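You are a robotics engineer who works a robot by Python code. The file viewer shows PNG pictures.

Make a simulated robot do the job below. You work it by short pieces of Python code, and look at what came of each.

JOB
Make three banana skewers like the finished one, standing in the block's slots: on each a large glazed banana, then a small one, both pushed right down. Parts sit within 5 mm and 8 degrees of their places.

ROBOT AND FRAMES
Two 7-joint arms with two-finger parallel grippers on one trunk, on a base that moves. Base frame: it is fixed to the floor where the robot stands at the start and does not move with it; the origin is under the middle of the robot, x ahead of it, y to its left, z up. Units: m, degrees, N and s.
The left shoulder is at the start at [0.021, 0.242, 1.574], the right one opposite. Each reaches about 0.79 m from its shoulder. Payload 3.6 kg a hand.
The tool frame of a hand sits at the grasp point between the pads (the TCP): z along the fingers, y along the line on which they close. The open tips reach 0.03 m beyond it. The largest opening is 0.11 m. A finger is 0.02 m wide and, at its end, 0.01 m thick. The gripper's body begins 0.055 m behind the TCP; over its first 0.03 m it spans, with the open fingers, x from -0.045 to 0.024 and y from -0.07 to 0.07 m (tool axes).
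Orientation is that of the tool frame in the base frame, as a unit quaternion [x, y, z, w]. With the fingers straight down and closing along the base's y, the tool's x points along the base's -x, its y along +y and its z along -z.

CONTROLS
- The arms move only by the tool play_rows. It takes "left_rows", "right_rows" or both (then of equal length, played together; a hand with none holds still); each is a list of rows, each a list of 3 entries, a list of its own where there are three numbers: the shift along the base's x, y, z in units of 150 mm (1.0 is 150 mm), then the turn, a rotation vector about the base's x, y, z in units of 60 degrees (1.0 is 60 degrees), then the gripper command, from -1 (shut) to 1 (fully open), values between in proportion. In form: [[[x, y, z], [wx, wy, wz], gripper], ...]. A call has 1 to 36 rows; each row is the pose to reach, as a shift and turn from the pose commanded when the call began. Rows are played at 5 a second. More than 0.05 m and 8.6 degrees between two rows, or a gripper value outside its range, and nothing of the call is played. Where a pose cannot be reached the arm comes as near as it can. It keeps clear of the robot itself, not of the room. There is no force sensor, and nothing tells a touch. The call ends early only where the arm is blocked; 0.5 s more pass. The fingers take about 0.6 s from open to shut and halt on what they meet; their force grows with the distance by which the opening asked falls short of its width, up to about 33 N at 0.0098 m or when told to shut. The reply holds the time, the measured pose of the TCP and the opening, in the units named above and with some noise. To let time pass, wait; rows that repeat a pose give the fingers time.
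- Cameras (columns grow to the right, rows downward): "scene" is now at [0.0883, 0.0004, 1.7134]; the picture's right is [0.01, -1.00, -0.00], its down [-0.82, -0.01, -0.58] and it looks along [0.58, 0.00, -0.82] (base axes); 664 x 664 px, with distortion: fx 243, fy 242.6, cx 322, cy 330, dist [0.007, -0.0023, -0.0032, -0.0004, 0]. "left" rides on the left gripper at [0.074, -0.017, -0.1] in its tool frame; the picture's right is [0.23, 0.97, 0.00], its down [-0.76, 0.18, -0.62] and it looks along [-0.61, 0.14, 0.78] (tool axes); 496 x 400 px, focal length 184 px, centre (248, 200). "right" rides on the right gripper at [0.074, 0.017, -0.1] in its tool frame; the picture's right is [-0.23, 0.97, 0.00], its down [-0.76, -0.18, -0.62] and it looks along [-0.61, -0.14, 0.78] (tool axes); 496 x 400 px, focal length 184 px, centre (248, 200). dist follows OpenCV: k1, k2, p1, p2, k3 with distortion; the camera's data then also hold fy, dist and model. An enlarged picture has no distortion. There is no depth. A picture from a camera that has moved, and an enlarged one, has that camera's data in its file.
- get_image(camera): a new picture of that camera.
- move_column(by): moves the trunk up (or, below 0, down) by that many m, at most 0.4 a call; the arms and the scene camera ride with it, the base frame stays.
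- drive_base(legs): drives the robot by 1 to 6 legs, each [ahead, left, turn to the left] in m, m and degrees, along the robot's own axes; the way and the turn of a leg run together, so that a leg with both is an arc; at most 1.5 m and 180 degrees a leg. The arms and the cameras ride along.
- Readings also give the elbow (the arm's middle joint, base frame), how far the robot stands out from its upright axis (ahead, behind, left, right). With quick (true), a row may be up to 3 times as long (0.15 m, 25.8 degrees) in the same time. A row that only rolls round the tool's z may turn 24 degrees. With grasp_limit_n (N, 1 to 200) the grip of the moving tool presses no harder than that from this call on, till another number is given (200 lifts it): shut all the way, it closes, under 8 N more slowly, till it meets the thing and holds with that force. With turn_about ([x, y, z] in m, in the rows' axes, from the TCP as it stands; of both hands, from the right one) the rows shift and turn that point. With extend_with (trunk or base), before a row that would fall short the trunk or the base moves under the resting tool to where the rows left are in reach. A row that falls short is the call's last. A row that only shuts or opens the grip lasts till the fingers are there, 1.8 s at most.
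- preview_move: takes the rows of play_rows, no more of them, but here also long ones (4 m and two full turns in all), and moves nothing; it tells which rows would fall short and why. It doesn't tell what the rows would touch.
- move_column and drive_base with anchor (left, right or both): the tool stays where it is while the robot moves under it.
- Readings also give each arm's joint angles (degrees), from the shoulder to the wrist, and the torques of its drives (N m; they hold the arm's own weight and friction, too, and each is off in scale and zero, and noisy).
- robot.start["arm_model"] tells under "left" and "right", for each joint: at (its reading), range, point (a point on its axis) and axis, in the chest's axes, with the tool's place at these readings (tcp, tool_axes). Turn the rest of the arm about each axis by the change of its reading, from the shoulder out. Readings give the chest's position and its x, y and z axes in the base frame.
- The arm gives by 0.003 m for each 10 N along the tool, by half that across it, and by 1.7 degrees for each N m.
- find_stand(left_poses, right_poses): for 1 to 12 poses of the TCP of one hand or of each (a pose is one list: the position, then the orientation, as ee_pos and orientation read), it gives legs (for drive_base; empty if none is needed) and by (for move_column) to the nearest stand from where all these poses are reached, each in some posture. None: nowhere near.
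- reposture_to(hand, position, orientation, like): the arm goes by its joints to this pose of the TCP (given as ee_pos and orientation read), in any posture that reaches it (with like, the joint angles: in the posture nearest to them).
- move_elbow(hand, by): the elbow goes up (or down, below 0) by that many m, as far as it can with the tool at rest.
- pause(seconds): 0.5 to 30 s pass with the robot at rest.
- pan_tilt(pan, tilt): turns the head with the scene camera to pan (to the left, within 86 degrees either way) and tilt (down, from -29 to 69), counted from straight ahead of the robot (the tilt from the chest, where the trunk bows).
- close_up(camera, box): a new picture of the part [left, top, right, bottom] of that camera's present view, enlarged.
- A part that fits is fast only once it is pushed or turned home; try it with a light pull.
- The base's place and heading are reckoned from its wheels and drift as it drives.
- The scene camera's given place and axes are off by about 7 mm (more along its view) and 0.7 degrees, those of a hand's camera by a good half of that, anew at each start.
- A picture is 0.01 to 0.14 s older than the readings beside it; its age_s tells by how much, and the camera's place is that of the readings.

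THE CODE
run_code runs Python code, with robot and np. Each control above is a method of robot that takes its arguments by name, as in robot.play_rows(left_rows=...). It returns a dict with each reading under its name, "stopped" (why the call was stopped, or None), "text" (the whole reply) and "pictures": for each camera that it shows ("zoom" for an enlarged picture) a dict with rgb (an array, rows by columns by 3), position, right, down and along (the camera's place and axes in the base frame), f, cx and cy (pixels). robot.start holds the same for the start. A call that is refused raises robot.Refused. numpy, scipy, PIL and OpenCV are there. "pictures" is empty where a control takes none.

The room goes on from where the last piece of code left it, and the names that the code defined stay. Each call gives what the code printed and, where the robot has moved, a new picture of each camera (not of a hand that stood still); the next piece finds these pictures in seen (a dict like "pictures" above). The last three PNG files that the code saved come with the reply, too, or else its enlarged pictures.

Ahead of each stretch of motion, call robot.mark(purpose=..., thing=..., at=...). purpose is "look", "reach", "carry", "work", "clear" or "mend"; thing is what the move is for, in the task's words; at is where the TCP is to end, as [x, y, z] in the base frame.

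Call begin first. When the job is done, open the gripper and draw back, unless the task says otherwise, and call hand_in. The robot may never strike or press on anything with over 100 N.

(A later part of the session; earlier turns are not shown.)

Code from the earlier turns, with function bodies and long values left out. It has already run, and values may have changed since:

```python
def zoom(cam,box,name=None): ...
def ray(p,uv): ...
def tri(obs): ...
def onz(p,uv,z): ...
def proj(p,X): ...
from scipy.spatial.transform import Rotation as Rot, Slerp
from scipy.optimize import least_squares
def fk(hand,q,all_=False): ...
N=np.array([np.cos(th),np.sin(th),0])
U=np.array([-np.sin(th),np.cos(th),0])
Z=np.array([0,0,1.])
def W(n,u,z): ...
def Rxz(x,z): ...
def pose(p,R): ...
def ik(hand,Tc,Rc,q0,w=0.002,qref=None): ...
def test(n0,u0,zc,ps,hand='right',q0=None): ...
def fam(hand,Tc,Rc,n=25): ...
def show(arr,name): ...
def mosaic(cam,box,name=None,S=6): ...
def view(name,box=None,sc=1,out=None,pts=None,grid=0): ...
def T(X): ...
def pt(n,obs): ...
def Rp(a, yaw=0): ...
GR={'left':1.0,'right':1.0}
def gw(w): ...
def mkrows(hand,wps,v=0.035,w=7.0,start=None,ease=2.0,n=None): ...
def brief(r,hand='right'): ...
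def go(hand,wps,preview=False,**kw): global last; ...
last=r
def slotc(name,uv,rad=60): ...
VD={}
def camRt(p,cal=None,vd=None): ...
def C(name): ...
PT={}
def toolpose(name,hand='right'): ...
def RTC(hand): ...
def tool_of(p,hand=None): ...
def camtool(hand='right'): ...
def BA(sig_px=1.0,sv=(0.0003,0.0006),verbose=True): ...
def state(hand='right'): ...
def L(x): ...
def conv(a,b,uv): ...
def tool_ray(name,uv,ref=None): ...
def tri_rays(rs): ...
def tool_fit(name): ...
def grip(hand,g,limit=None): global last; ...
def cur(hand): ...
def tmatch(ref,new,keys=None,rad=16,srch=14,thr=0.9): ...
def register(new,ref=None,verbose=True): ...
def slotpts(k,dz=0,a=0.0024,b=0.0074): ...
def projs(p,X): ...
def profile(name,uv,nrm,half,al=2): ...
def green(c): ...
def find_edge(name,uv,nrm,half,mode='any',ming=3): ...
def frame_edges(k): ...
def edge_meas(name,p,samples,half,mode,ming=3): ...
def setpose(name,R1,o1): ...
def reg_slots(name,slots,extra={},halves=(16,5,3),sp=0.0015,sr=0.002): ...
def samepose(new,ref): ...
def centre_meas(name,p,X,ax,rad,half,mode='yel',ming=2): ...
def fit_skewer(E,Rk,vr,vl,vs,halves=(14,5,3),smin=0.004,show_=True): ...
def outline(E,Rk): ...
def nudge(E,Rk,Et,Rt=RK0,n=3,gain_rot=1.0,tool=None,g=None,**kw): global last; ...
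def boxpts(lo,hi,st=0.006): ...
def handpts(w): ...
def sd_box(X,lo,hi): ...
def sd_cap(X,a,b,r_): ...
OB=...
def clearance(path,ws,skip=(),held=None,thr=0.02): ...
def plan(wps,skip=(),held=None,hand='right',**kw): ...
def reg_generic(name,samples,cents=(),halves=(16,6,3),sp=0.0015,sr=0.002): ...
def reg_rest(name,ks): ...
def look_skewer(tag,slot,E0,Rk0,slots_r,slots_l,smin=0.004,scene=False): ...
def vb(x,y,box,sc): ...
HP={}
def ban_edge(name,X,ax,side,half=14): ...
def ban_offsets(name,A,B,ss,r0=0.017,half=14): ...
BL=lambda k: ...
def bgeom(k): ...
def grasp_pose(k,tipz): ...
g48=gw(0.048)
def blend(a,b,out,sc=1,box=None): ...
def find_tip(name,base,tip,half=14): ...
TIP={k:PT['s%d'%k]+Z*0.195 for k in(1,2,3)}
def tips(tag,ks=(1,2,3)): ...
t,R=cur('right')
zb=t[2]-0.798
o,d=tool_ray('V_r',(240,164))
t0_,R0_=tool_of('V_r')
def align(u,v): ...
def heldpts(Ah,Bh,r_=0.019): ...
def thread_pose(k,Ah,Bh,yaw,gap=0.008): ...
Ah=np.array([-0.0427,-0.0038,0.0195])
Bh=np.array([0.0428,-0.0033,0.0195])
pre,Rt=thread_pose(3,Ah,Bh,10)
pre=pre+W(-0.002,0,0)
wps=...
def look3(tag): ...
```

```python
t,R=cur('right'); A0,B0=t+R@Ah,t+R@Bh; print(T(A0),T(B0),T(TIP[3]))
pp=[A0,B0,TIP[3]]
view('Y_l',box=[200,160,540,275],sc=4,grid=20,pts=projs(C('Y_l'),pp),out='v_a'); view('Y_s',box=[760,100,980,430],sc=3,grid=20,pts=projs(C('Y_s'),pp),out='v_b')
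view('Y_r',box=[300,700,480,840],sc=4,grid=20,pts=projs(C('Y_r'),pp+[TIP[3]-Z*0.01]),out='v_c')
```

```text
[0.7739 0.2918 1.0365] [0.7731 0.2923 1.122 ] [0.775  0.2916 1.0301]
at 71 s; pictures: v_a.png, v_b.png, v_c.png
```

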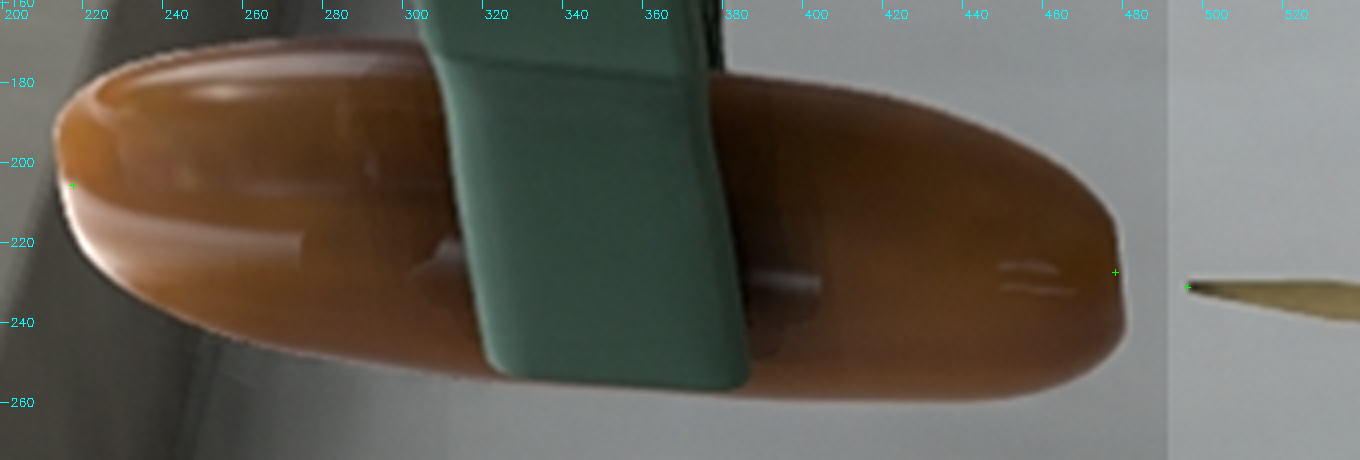

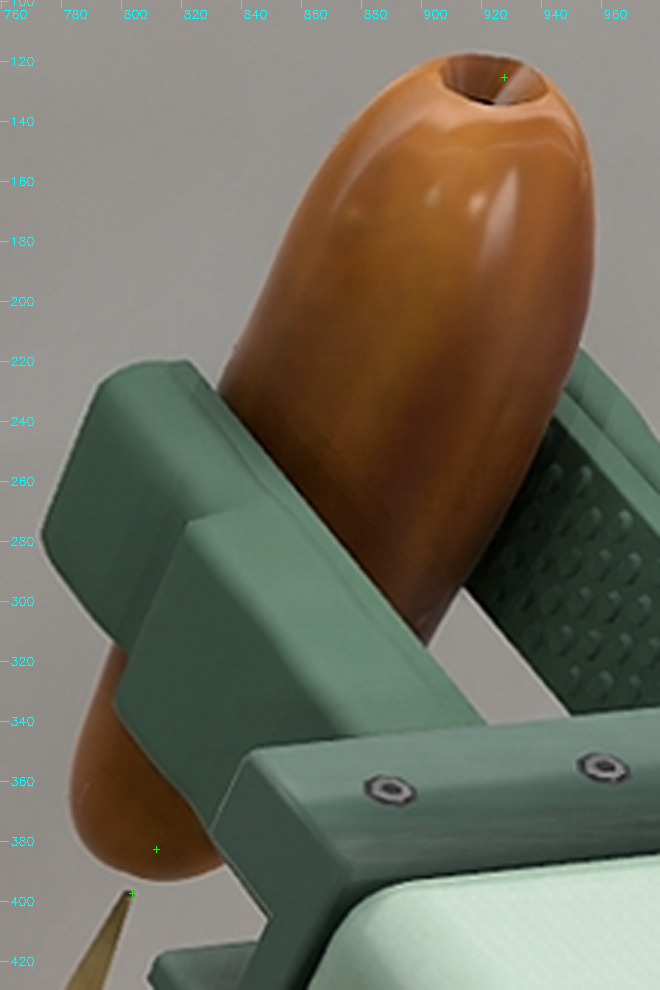

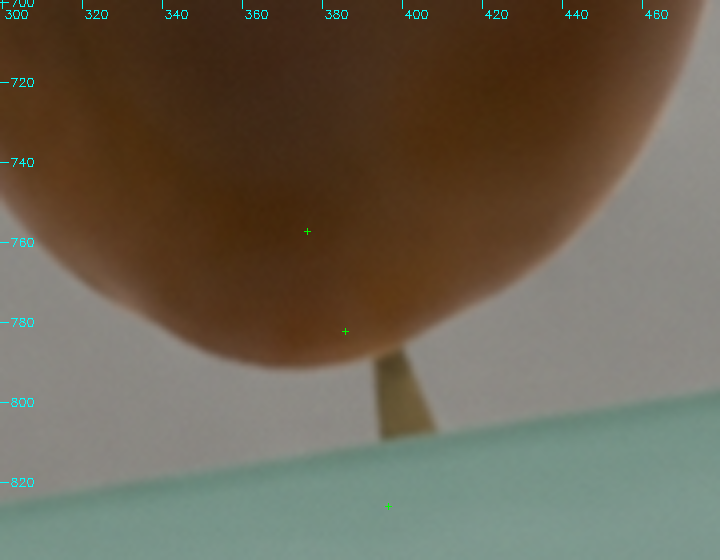

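```python
Bm,e=tri([(C('Y_s'),(924.3,126)),(C('Y_l'),(214,200))]); print(T(Bm),e)
def on_plane_u(name,uv,u):
    o,d=ray(C(name),uv); return o+d*(u-o@U)/(d@U)
Am=on_plane_u('Y_l',(479.5,229.5),(A0+Bm-B0)@U); print(T(Am),np.degrees(T(Bm-Am)/np.linalg.norm(Bm-Am)))
t=t+(Am-A0+Bm-B0)/2; Ah,Bh=R.T@(Am-t),R.T@(Bm-t); print(Ah,Bh)
def slide(k,t,R,Ah,Bh,z1,v=0.006,ease=1.5,entry=True,limit=None):
    """bring the banana's lower mouth down the skewer to height z1"""
    A=t+R@Ah; ax=R@(Bh-Ah); base=PT['s%d'%k]; Rv=align(ax,Z)@R; wps=[]
    def at(X,Rr): return (X-Rr@Ah,Rr,GR['right'])
    Rh=Slerp([0,1],Rot.from_matrix(np.array([R,Rv])))(0.4).as_matrix()
    if entry: wps+=[at(TIP[k]+Z*0.0005,R),at(TIP[k]-Z*0.008,Rh)]
    zc=TIP[k][2]-0.03
    if z1<zc-0.01 and A[2]>zc+0.005: wps.append(at(np.r_[base[:2],zc],Rv))
    a=float(np.clip((TIP[k][2]-0.008-z1)/0.022,0,1)); wps.append(at(np.r_[TIP[k][:2]*(1-a)+base[:2]*a,z1],Rv))
    kw={} if limit is None else dict(grasp_limit_n=limit)
    return go('right',wps,v=v,w=2,ease=ease,start=(t,R),**kw),wps[-1]
robot.mark(purpose="work",thing="large banana down the skewer",at=L(np.r_[PT['s3'][:2],0.8555]-R@Ah))
r,wp=slide(3,t,R,Ah,Bh,1.005); print('wanted',T(wp[0])); t,R=cur('right'); print(T(t))
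look3('Z'); pp=[t+R@Ah,t+R@Bh]
view('Z_l',box=[200,130,1000,330],sc=1.7,grid=50,pts=projs(C('Z_l'),pp),out='v_a'); view('Z_r',pts=projs(C('Z_r'),pp),grid=50,out='v_b')
```

```text
[0.7705 0.2944 1.1227] [0.0004, 0.0004]
[0.7739 0.2938 1.0362] [-2.2764  0.3701 57.2493]
[-0.0432 -0.0036  0.0208] [ 0.0433 -0.0035  0.0182]
t 73.4 stopped None tcp [0.7599 0.2828 1.0512] x [0.0239 0.004  0.9997] z [ 0.9836  0.179  -0.0242] w 0.0309 q [46.4, 56.0, -53.2, 116.6, -8.7, -48.2, -84.3] tau [14.1, 4.73, 6.86, 4.27, -0.72, -0.19, -0.13] chest [0.2136 0.5254 1.1937]
wanted [0.7598 0.2843 1.0488]
[0.7596 0.2826 1.0492]
at 73 s; pictures: scene, right, v_a.png, v_b.png
```

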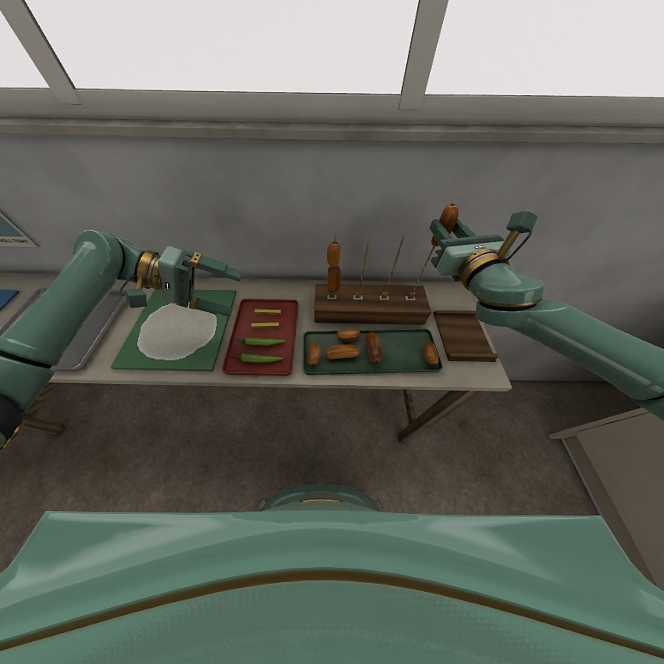

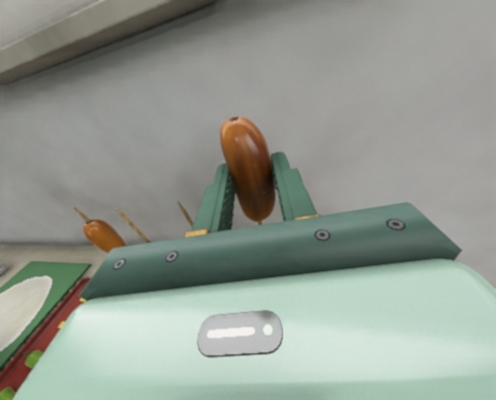

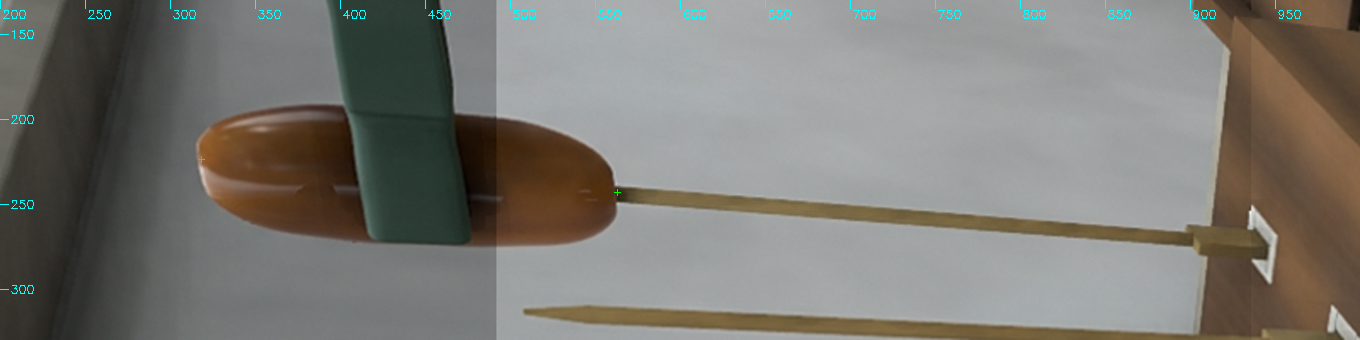

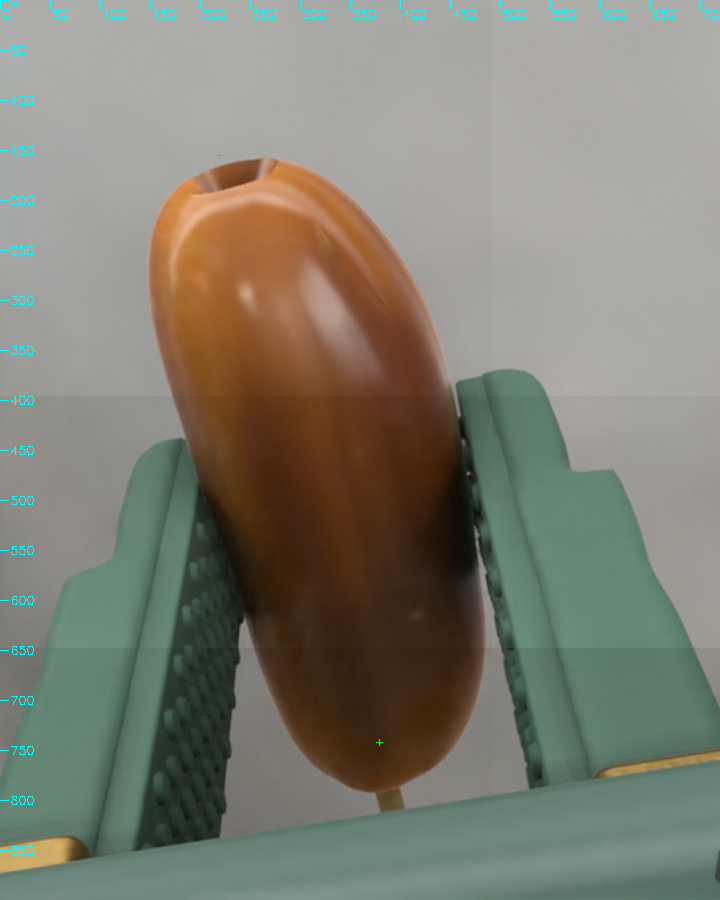

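```python
def ban_fit(name,A,B,ss=(0.018,0.022,0.026,0.030)):
    """outline mid-line offset (m) at mirrored stations; returns mean offset, tilt (deg) and the side direction"""
    ss=np.array(ss); o=ban_offsets(name,A,B,np.r_[-ss,ss],r0=0.014,half=16); m=o.mean(1); lo,hi=m[:len(ss)],m[len(ss):]
    p=C(name); ax=(B-A)/np.linalg.norm(B-A); d=(A+B)/2-p['position']; d/=np.linalg.norm(d); side=np.cross(d,ax); side/=np.linalg.norm(side)
    print(name,'mid lo',np.round(lo*1e3,2),'hi',np.round(hi*1e3,2),'w',np.round((o[:,1]-o[:,0])*1e3,1),'tilt',np.round(np.degrees((hi-lo)/(2*ss)),2),'side',T(side))
    return np.nanmean(m),np.nanmedian((hi-lo)/(2*ss)),side
ban_fit('Z_l',t+R@Ah,t+R@Bh); print(np.degrees(T(R@(Bh-Ah))/0.0865))
ban_fit('Y_l',Am,Bm); ban_fit('Y_l',A0,B0)
def shaft_line(names,k,z0=0.865,z1=1.0):
    base=PT['s%d'%k]; rows=[]
    for v in names:
        p=C(v)
        for z in np.arange(z0,z1,0.004):
            X=base+(TIP[k]-base)*(z-base[2])/0.195*0.5; X[2]=z; m=centre_meas(v,p,X,Z,0.002,10)
            if m: rows.append((p,z,m[0],m[1]))
    f=lambda x: [(proj(p,base+N*(x[0]+x[2]*(z-base[2]))+U*(x[1]+x[3]*(z-base[2]))+Z*(z-base[2]))-e)@n_ for p,z,n_,e in rows]+[x[0]/0.0005,x[1]/0.0005]
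    x=least_squares(f,np.zeros(4),x_scale=1e-3,loss='soft_l1').x; print('shaft',k,len(rows),'foot mm',x[:2]*1e3,'lean deg',np.degrees(x[2:])); return x
shaft_line(['Z_l','Z_s'],3)
```

```text
Z_l mid lo [0.2  0.26 0.16 0.07] hi [-0.67 -0.81 -1.1  -1.49] w [29.9 29.1 28.2 26.7 29.9 29.2 27.9 26.4] tilt [-1.39 -1.39 -1.4  -1.48] side [-0.9386 -0.345  -0.0058]
[-0.2984 -0.1555 57.3307]
Y_l mid lo [0.42 0.57 0.52 0.41] hi [-2.1  -2.32 -0.98 -1.27] w [29.6 29.2 28.3 26.9 26.1 25.4 27.4 25.8] tilt [-4.01 -3.76 -1.66 -1.6 ] side [-0.9395 -0.3407 -0.0352]
Y_l mid lo [0.44 0.47 0.33 0.14] hi [-1.13 -1.14  0.28  0.06] w [29.7 29.3 28.4 27.  26.4 25.5 27.8 26.4] tilt [-2.49 -2.1  -0.06 -0.07] side [-0.9406 -0.3395 -0.0066]
shaft 3 68 foot mm [0.0296 0.4858] lean deg [-0.3422 -0.1198]
at 73 s; pictures: none, as the robot has not moved
```

```python
A=t+R@Ah; Ah=np.array([-0.0432,-0.0038,0.0198]); Bh=np.array([0.0430,-0.0035,0.0196])
# present place of the lower mouth: on the shaft
A=PT['s3']+W(-0.001,0.0001,0); A[2]=1.0055; t=A-R@Ah; print(T(t))
r,wp=slide(3,t,R,Ah,Bh,0.862,v=0.012,entry=False,ease=2); print('wanted',T(wp[0])); t,R=cur('right'); print(T(t))
look3('a'); pp=[t+R@Ah,t+R@Bh]
view('a_l',box=[450,130,1200,560],sc=1.7,grid=50,pts=projs(C('a_l'),pp),out='v_a'); view('a_r',pts=projs(C('a_r'),pp),grid=50,out='v_b')
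```

```text
[0.7605 0.2842 1.0492]
t 76.9 stopped None tcp [0.7595 0.2825 0.907 ] x [ 0.0045 -0.0002  1.    ] z [ 0.9836  0.1804 -0.0044] w 0.0308 q [30.0, 44.2, -49.5, 96.8, -51.1, -36.0, -62.2] tau [12.67, 5.39, 5.35, 5.35, -0.52, -0.88, -0.26] chest [0.2137 0.5256 1.1937]
wanted [0.7606 0.2841 0.9053]
[0.7601 0.2828 0.9065]
at 77 s; pictures: scene, right, v_a.png, v_b.png
```

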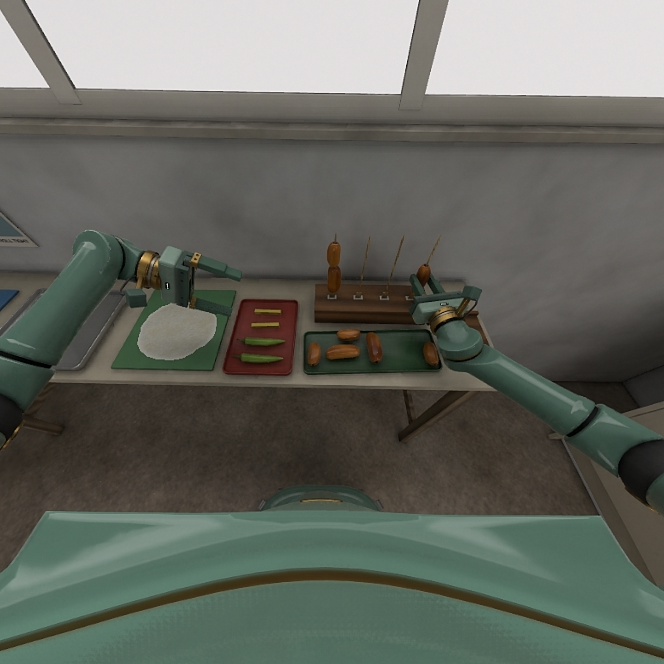

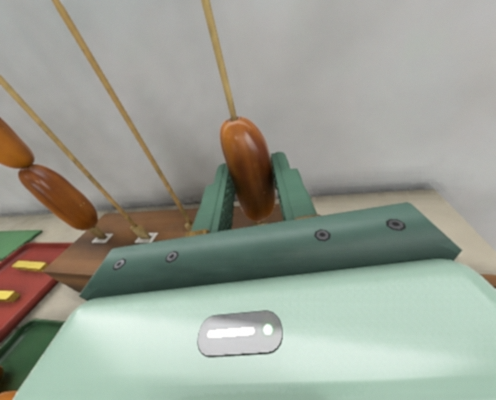

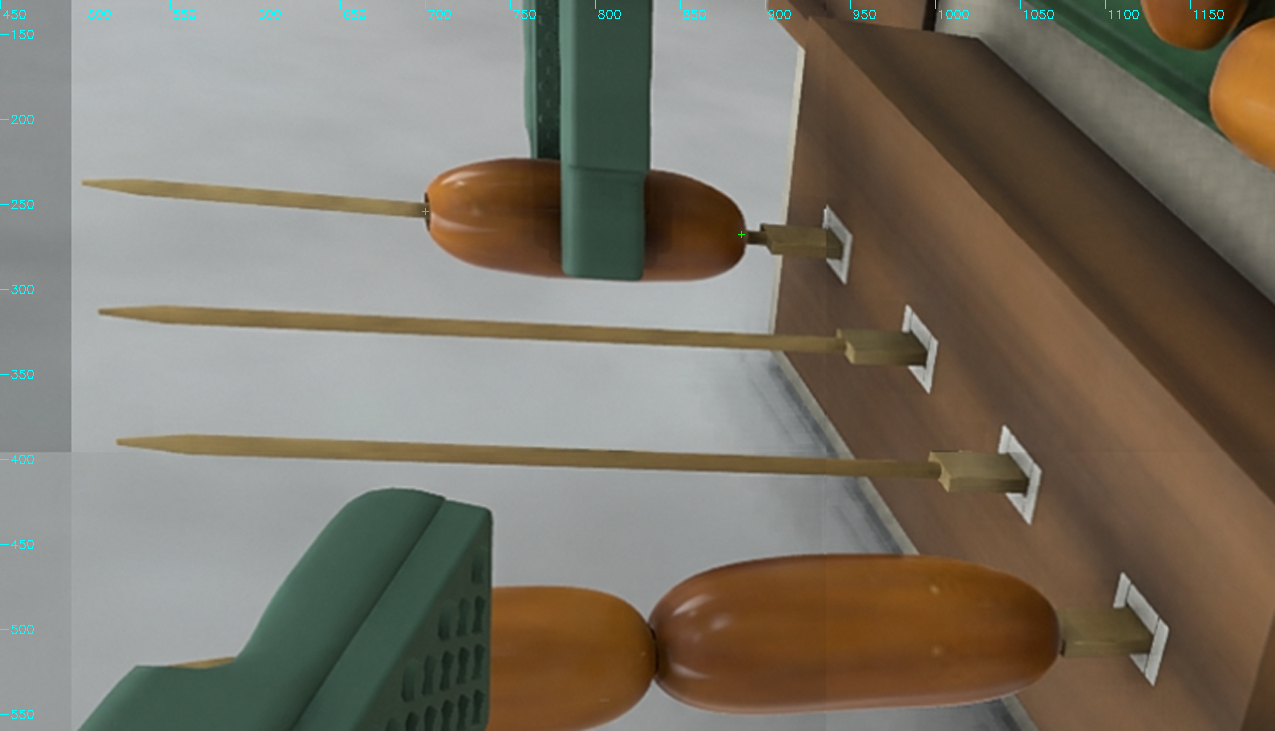

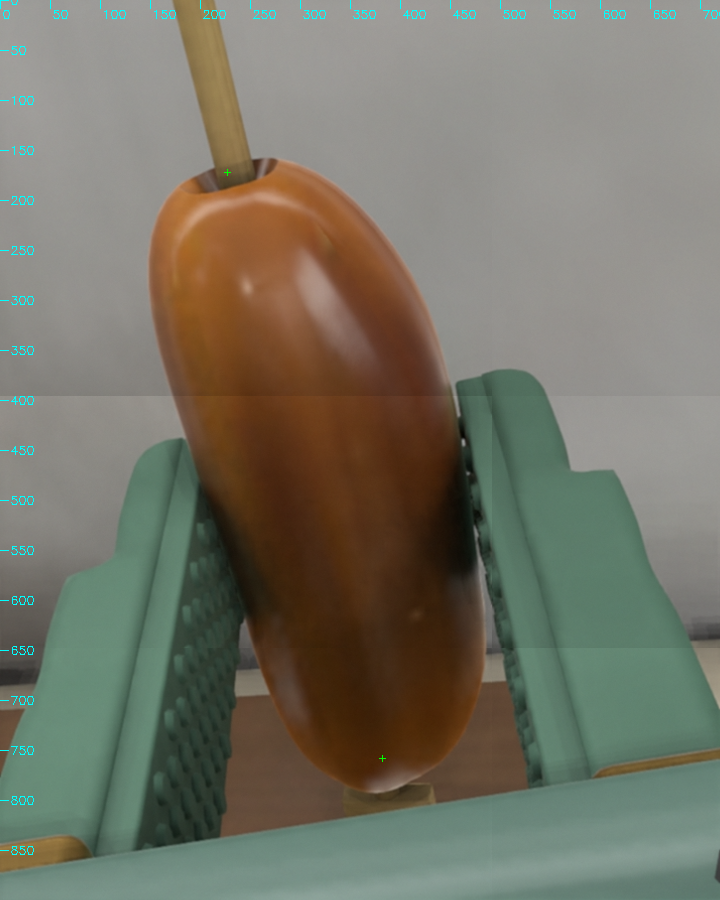

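```python
def on_axis_z(name,uv,k):
    o,d=ray(C(name),uv); b=PT['s%d'%k]; s_=((b-o)[:2]@d[:2])/(d[:2]@d[:2]); return (o+d*s_)[2]
print('bottom',on_axis_z('a_l',(888.5,269),3),'top',on_axis_z('a_l',(700,253),3),'shoulder',on_axis_z('a_l',(900,270),3))
print('finished: bottom',on_axis_z('a_l',(1074,502),0),'joint',on_axis_z('a_l',(835,512),0))
go('right',[(t-Z*0.009,R,-1)],v=0.004,ease=1,start=(t,R)); t,R=cur('right')
look3('b')
view('b_l',box=[450,130,1200,560],sc=1.7,grid=50,out='v_a'); view('b_r',grid=50,out='v_b')
```

```text
bottom 0.8621155062570287 top 0.9495674354716799 shoulder 0.8563170818193271
finished: bottom 0.8538451786489129 joint 0.9416583606343708
t 77.9 stopped None tcp [0.7589 0.2843 0.8989] x [ 0.0021 -0.0023  1.    ] z [ 0.9843  0.1763 -0.0017] w 0.0311 q [29.5, 43.3, -49.3, 95.4, -54.1, -35.6, -60.1] tau [10.31, 4.88, 4.22, 3.1, -0.28, -0.58, -0.37] chest [0.2126 0.5258 1.1933]
at 78 s; pictures: scene, right, v_a.png, v_b.png
```

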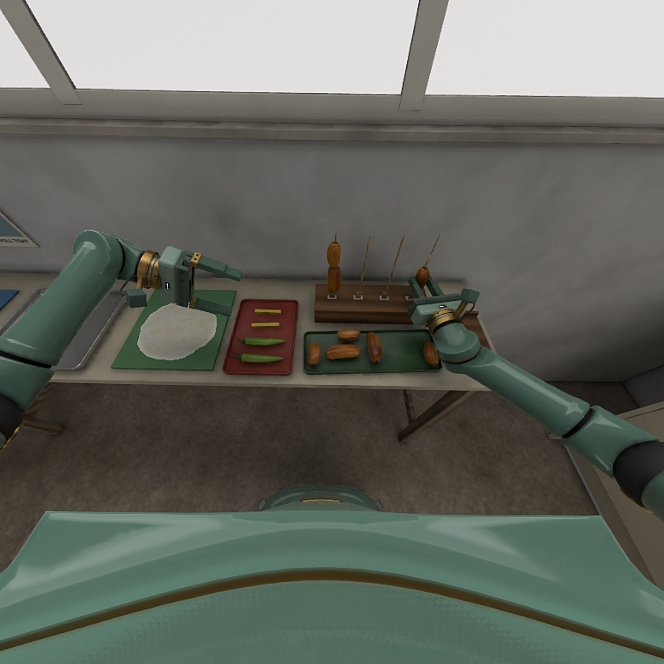

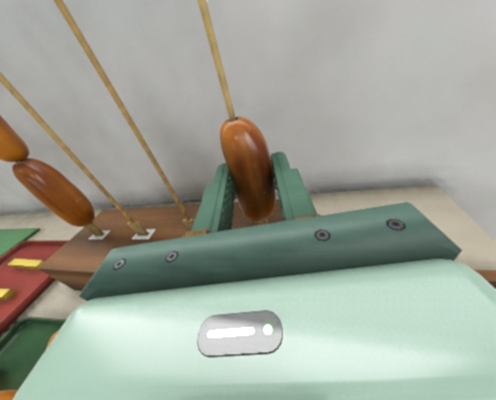

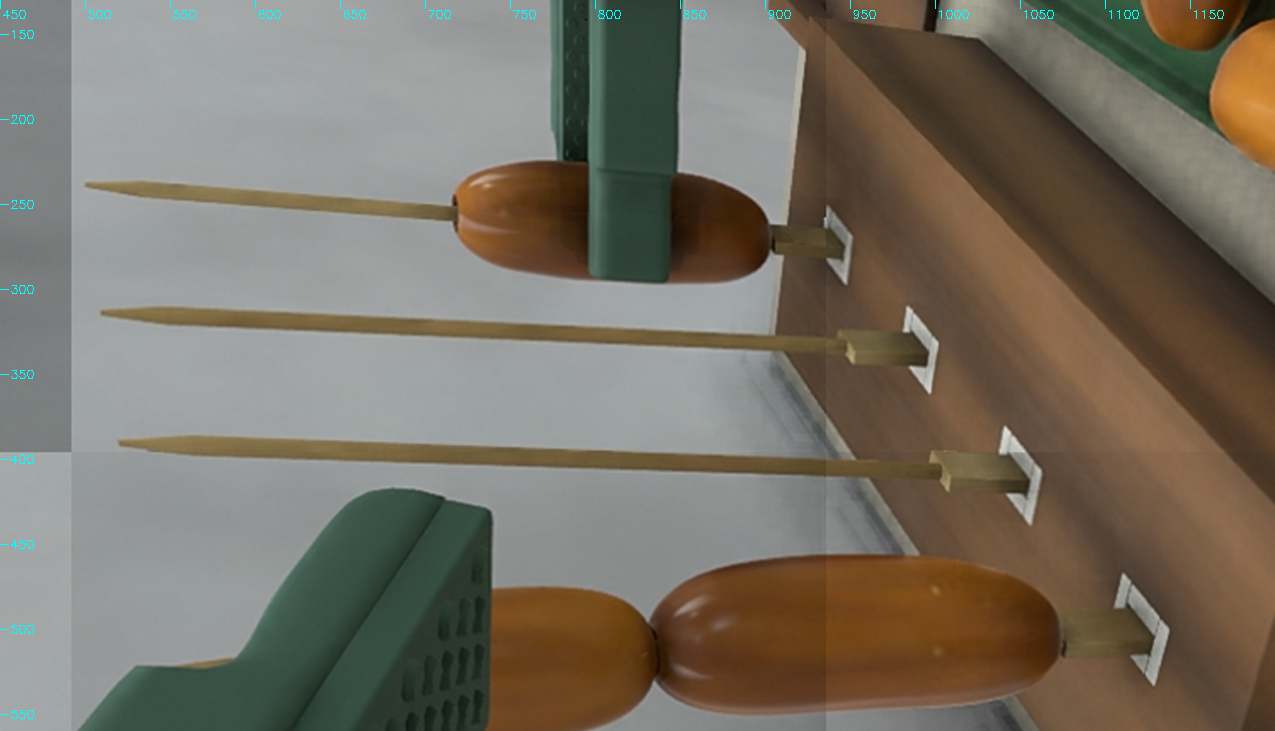

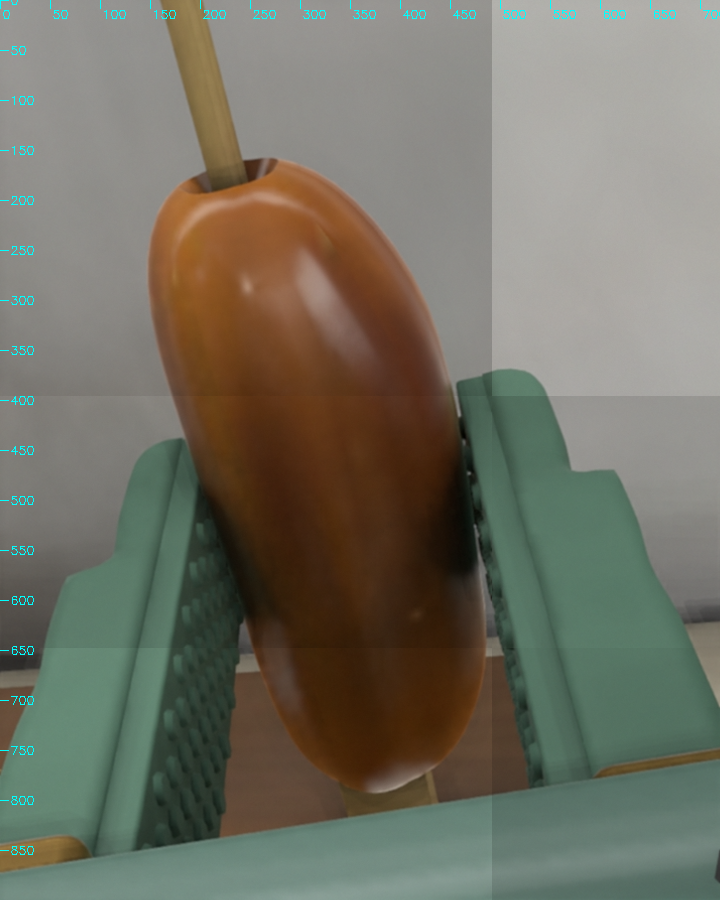

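```python
OB['sk3']=('c',(0.779,0.2912,0.83),(0.779,0.2912,1.03),0.003); OB['b3']=('c',(0.7793,0.2895,0.87),(0.7793,0.2895,0.927),0.0175)
def grasp_small(k,roll,d=0.007):
    c_,ax,rt=bgeom(k); Rg=Rot.from_rotvec(ax*np.radians(roll)).as_matrix()@Rxz(ax,-Z); return c_-Rg@[0.0005,0.0004,0.0288-d],Rg
GB,RB=grasp_small('S3',-8); print(T(GB),T(RB[:,1]),T(RB[:,2])); g42=gw(0.042)
RDZ=W(0,0,-0.0008)
robot.mark(purpose="clear",thing="large banana",at=L(t-R[:,2]*0.04))
grip('right',g48); t,R=cur('right')
def mid(Ra,Rb_,a): return Slerp([0,1],Rot.from_matrix(np.array([Ra,Rb_])))(a).as_matrix()
wps=[(t-R[:,2]*0.038,R,g48),(W(0.66,0.268,0.895),mid(R,RB,0.5),g48),(GB-RB[:,2]*0.045,mid(R,RB,0.96),g42),(GB-RB[:,2]*0.014,RB,g42)]
plan(wps+[(GB,RB,g42)],v=0.03,w=7,start=(t,R),ease=2.5);
```

```text
[0.6258 0.2623 0.8195] [-0.0162 -0.9901  0.1392] [-0.0023 -0.1392 -0.9903]
t 78.5 stopped None tcp [0.7594 0.282  0.8967] x [ 0.0025 -0.0037  1.    ] z [ 0.9836  0.1804 -0.0018] w 0.048 q [29.3, 43.2, -49.2, 95.0, -55.0, -35.4, -59.3] tau [12.74, 4.41, 4.74, 5.79, -0.49, -0.69, -0.16] chest [0.2131 0.5256 1.1931]
clearance: {'fing-table': (0.0064, 17), 'fing-rest': (0.0181, 17), 'fing-rail': (0.0175, 17), 'fing-S3': (0.0051, 16), 'fing-sk3': (0.0153, 0), 'fing-tray': (0.0039, 17), 'fing-rimR': (0.0022, 17), 'fing-b3': (0.0025, 0)}
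18 rows: every row is in reach
at 78 s; pictures: scene, right
```

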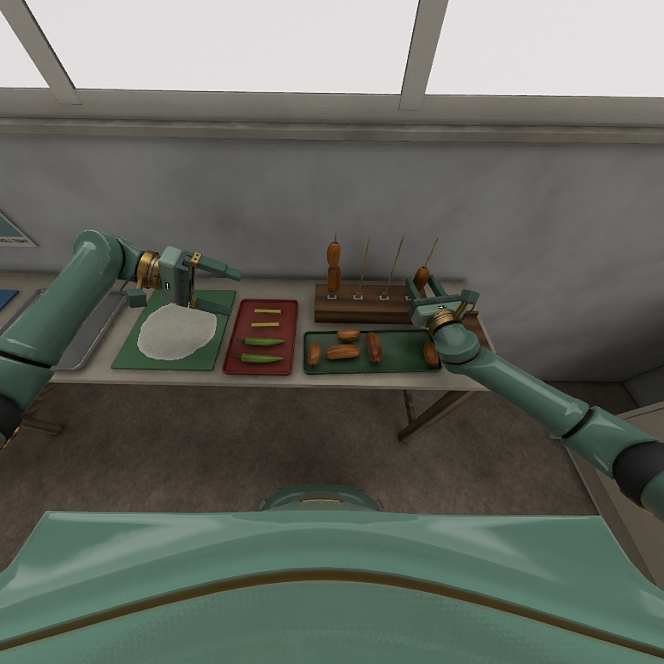

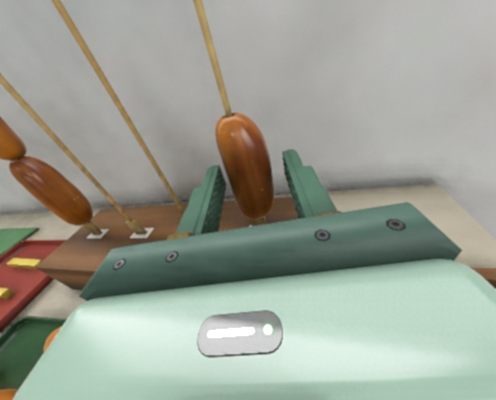

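```python
robot.mark(purpose="reach",thing="small banana",at=L(GB))
go('right',wps,v=0.03,w=7,start=(t,R),ease=2.5); state()
mosaic('right',[100,40,496,240],'c_r'); mosaic('scene',[365,270,520,385],'c_s'); mosaic('left',[170,25,300,190],'c_l'); register('c_s'); register('c_l')
view('c_r',sc=0.55,pts=[proj(C('c_r'),X) for X in [HP['S3b'],HP['L2b'],PT['rl_near'],PT['rl_far'],PT['rr_near'],PT['rl_base']]])
t,R=cur('right'); w=last['right_grip_width']; fp=[t+R@[x,s*(w/2+dy),0.0288] for x in(-.0095,.0105) for s in(-1,1) for dy in(0.0008,)]
view('c_s',box=[280,330,560,640],sc=3.5,pts=projs(C('c_s'),fp),out='v_b'); view('c_l',box=[200,130,460,400],sc=3.5,pts=projs(C('c_l'),fp),out='v_c')
```

```text
t 82.6 stopped None tcp [0.6251 0.2658 0.8409] x [ 0.9999 -0.0112  0.0008] z [-0.0006 -0.126  -0.992 ] w 0.0436 q [56.2, 45.1, -63.6, 101.7, 96.5, -118.2, -89.2] tau [8.32, 3.92, 1.75, 0.79, -0.44, -0.21, -0.09] chest [0.2121 0.5262 1.1933]
cam-tool [0.6264 0.2654 0.8396] x [ 0.9999 -0.0122 -0.0008] y [-0.012  -0.9917  0.1283] z [-0.0024 -0.1283 -0.9917]
c_s ['rl_near', 'rr_far', 'rr_near'] res 1.54 moved [0.09 0.34 0.18] [0.081 0.044 0.174]
c_l ['BTFL', 'BBFL', 'BBFR', 's0'] res 0.19 moved [-0.03  0.86 -0.85] [ 0.083  0.015 -0.138]
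at 83 s; pictures: scene, right, v_c_r.png, v_b.png, v_c.png
```

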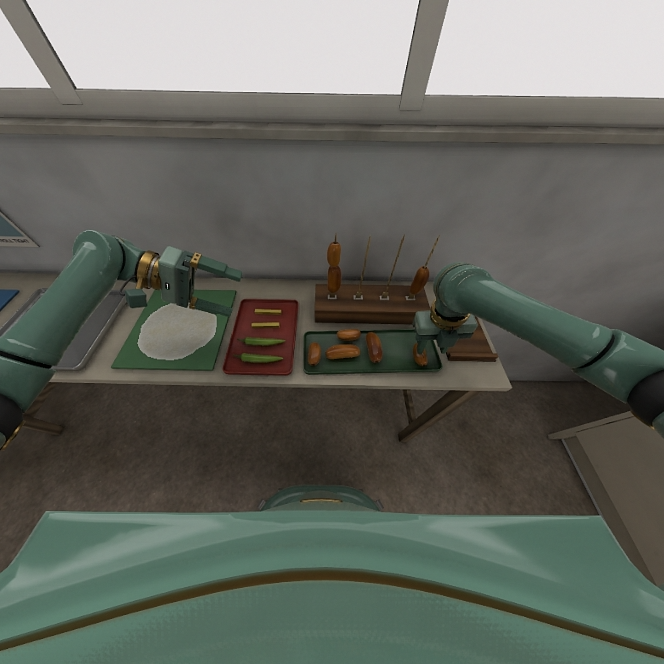

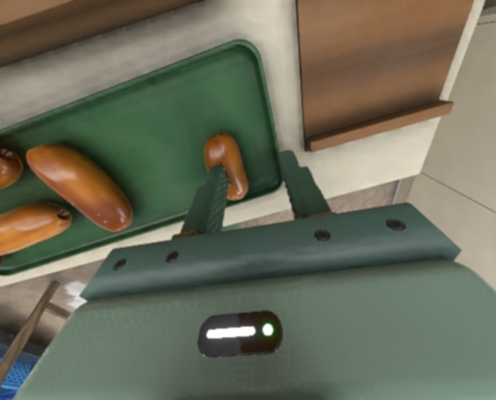

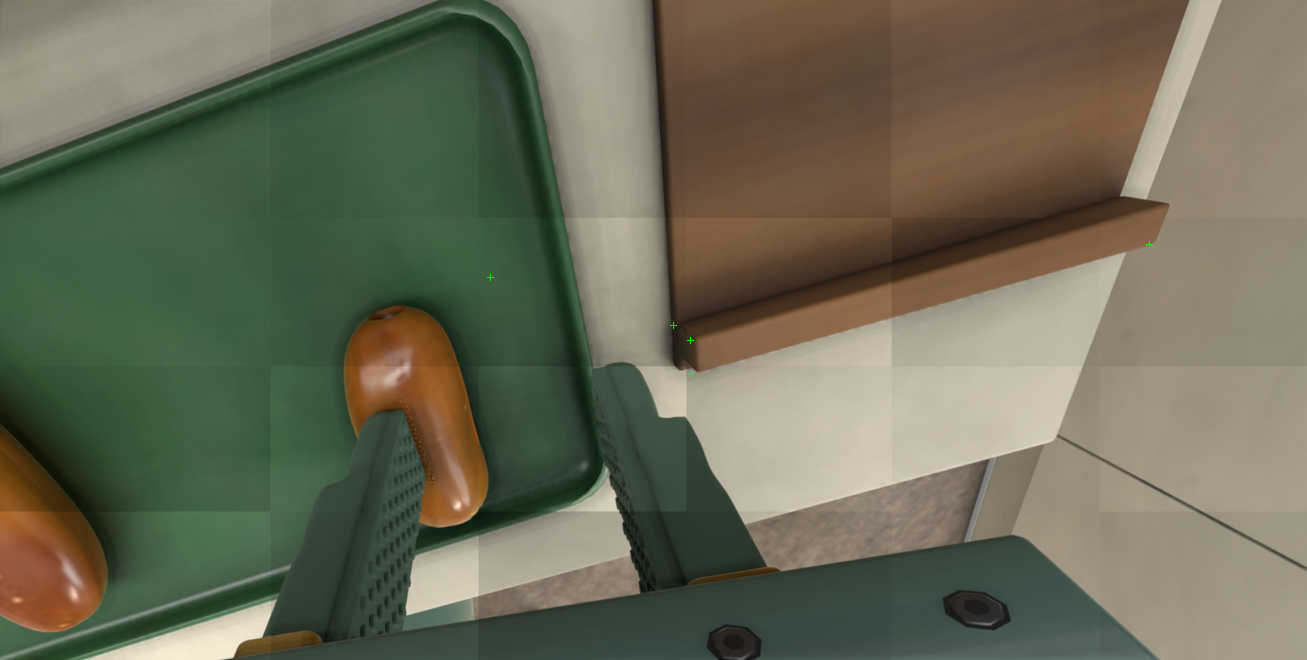

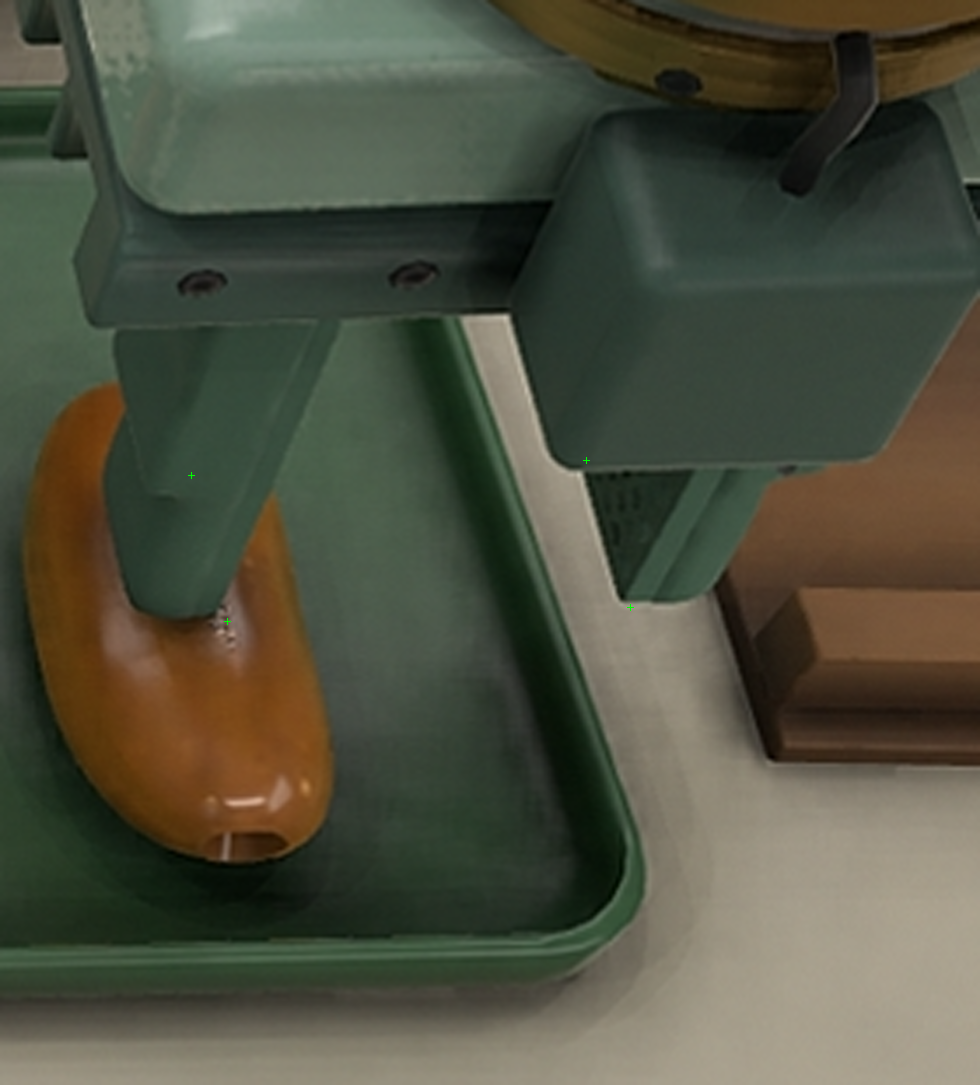

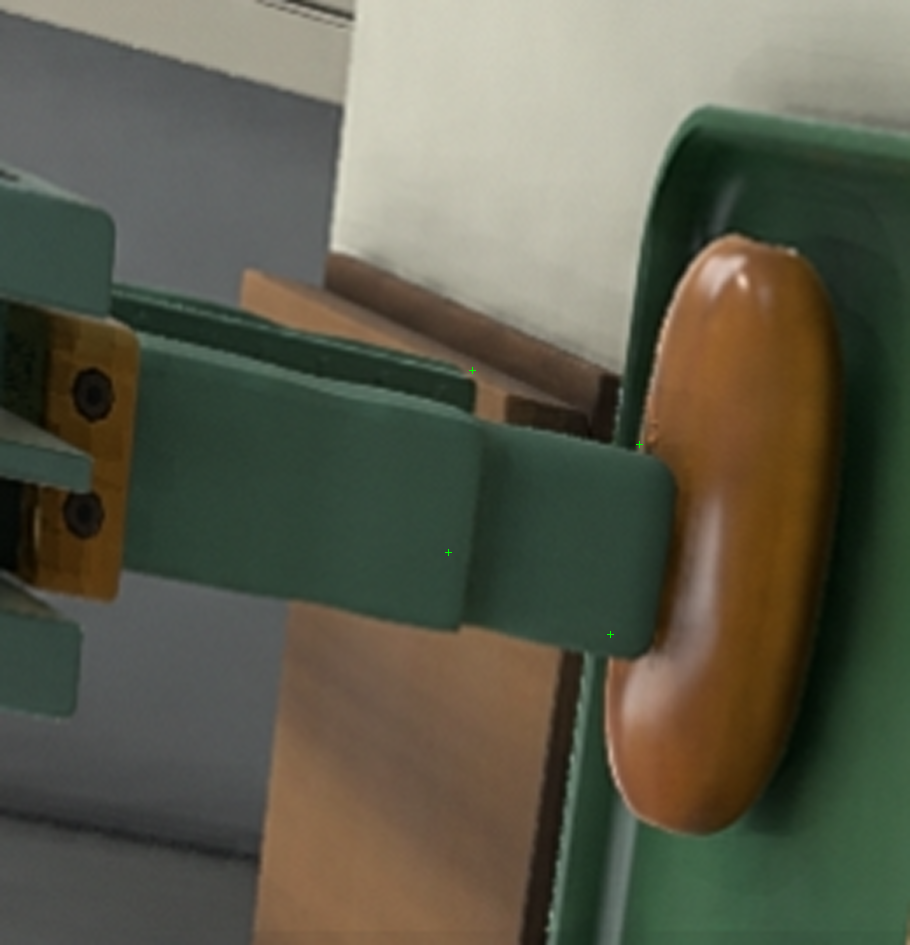

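```python
VD['c_s']=VD['b_s']
a_=tri([(C('c_s'),vb(245,846,(280,330),3.5)),(C('c_l'),vb(768,243,(200,130),3.5))]); print(T(a_[0]),a_[1])
a1=onz(C('c_s'),vb(245,846,(280,330),3.5),0.7975); b1=onz(C('c_r'),(386/.55,314/.55),0.7975); print(T(a1),T(b1),np.linalg.norm(a1-b1))
# replay the last path in my arm model, to see how low the wrist went
c=np.array(last['chest position']); Rc=np.array(last['chest axes']).T
qa=np.array([29.3,43.2,-49.2,95.0,-55.0,-35.4,-59.3]); p,R_,pts,axs=fk('right',qa,True); print('wrist joints at the start',[T(c+Rc@x) for x in pts[3:]],[T(Rc@x) for x in axs[4:]])
view('Y_s',box=[900,450,1170,960],sc=2,out='v_a')
mosaic('scene',[300,320,460,385],'c_s2'); view('c_s2',out='v_b',sc=1.4)
view('C_s',box=[30,570,990,960],sc=1.4,out='v_c')
```

```text
[0.5937 0.283  0.7955] [0.0002, 0.0002]
[0.5924 0.284  0.7975] [0.6564 0.2813 0.7975] 0.06398238701172576
wrist joints at the start [array([0.3425, 0.0884, 0.972 ]), array([0.4227, 0.1272, 0.9345]), array([0.5722, 0.2483, 0.8979]), array([0.6263, 0.2581, 0.8979])] [array([ 0.7631,  0.6186, -0.1867]), array([0.4132, 0.5235, 0.7451]), array([0.9839, 0.1786, 0.0001])]
at 83 s; pictures: v_a.png, v_b.png, v_c.png
```

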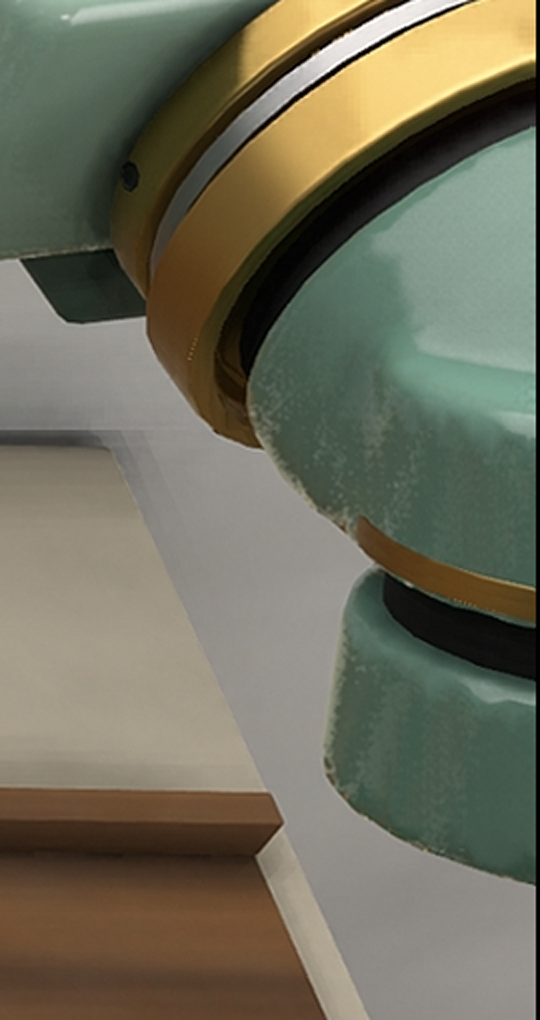

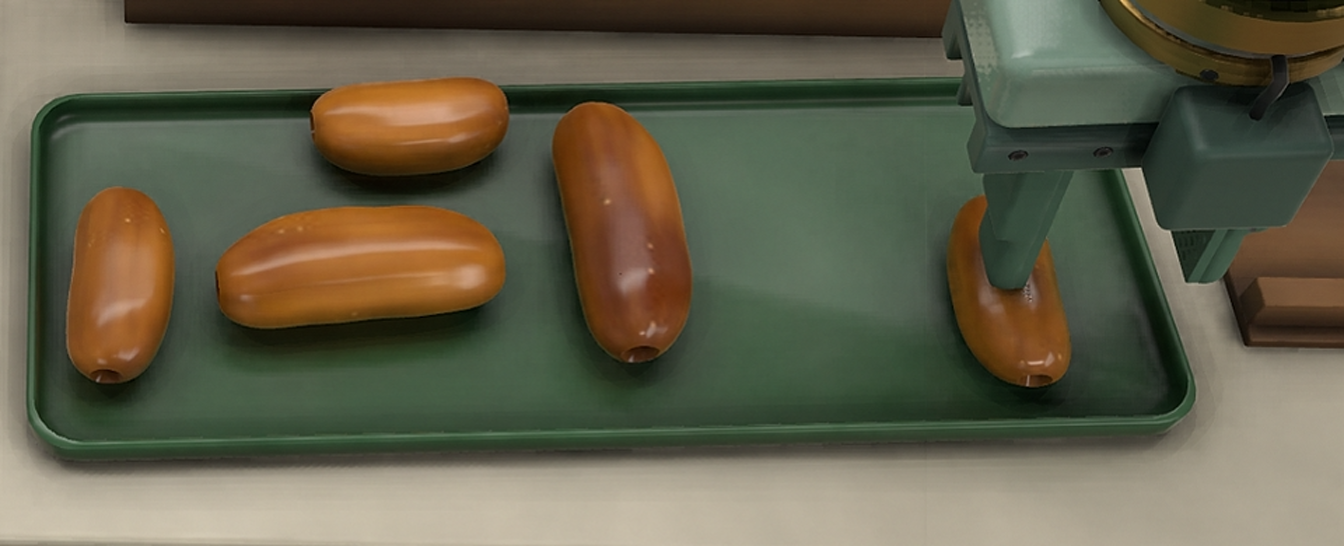

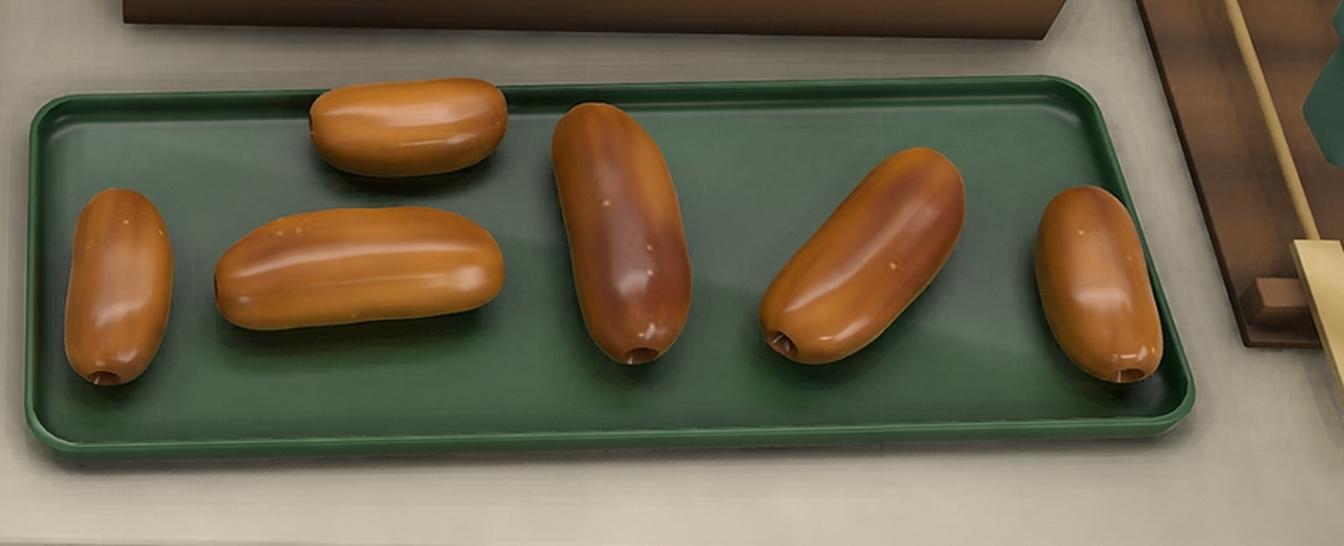

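```python
for dq in [(4,-8),(5,8),(2,8)]:
    q=np.array(last['right_joint angles']); p0=fk('right',q)[0]; q[dq[0]]+=dq[1]; print(dq,T(Rc@(fk('right',q)[0]-p0)))
cmd=(wps[-1][0]+W(0,0.0005,0.0005),wps[-1][1])
HP['S3a'],HP['S3b']=W(0.5932,0.2832,0.798),W(0.6558,0.2815,0.798)
def setob(k):
    c_,ax,rt=bgeom(k); r_=0.0172 if k[0]=='L' else 0.0155; h=BL(k)/2-r_+0.002; OB[k]=('c',T(c_-ax*h),T(c_+ax*h),r_)
setob('S3'); GB,RB=grasp_pose('S3',0.7875); print(T(GB)); g44=gw(0.044)
robot.mark(purpose="mend",thing="small banana",at=L(GB))
wps=[(cmd[0]+Z*0.02,cmd[1],g42),(GB+Z*0.037,RB,g44)]
go('right',wps,v=0.012,w=4,start=cmd,ease=1.5); state()
mosaic('right',[190,90,310,240],'d_r'); mosaic('scene',[365,270,520,385],'d_s'); mosaic('left',[170,25,300,190],'d_l'); VD['d_s']=VD['b_s']; register('d_l')
view('d_r',grid=50); view('d_s',box=[240,400,500,640],sc=3.5,grid=20,out='v_b'); view('d_l',box=[300,170,480,400],sc=3.5,grid=20,out='v_c')
```

```text
(4, -8) [ 0.0201 -0.0166  0.004 ]
(5, 8) [ 0.0008  0.0229 -0.0016]
(2, 8) [ 0.0312 -0.0021  0.0385]
[0.6241 0.2855 0.8163]
t 84.3 stopped None tcp [0.6238 0.2877 0.8539] x [ 0.9998 -0.0187 -0.0055] z [-0.0055 -0.0031 -1.    ] w 0.044 q [55.8, 45.8, -60.8, 103.8, 99.7, -114.3, -90.7] tau [15.78, 3.66, 5.66, 3.72, -0.13, -0.15, -0.04] chest [0.2127 0.5262 1.1931]
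cam-tool [0.6247 0.286  0.8535] x [ 0.9998 -0.0204 -0.0063] y [-0.0203 -0.9998  0.0031] z [-0.0063 -0.0029 -1.    ]
d_l ['BTFL', 'BBFL', 'BBFR', 's0'] res 0.3 moved [-0.16  0.01 -0.3 ] [ 0.002  0.087 -0.008]
at 84 s; pictures: scene, right, v_d_r.png, v_b.png, v_c.png
```

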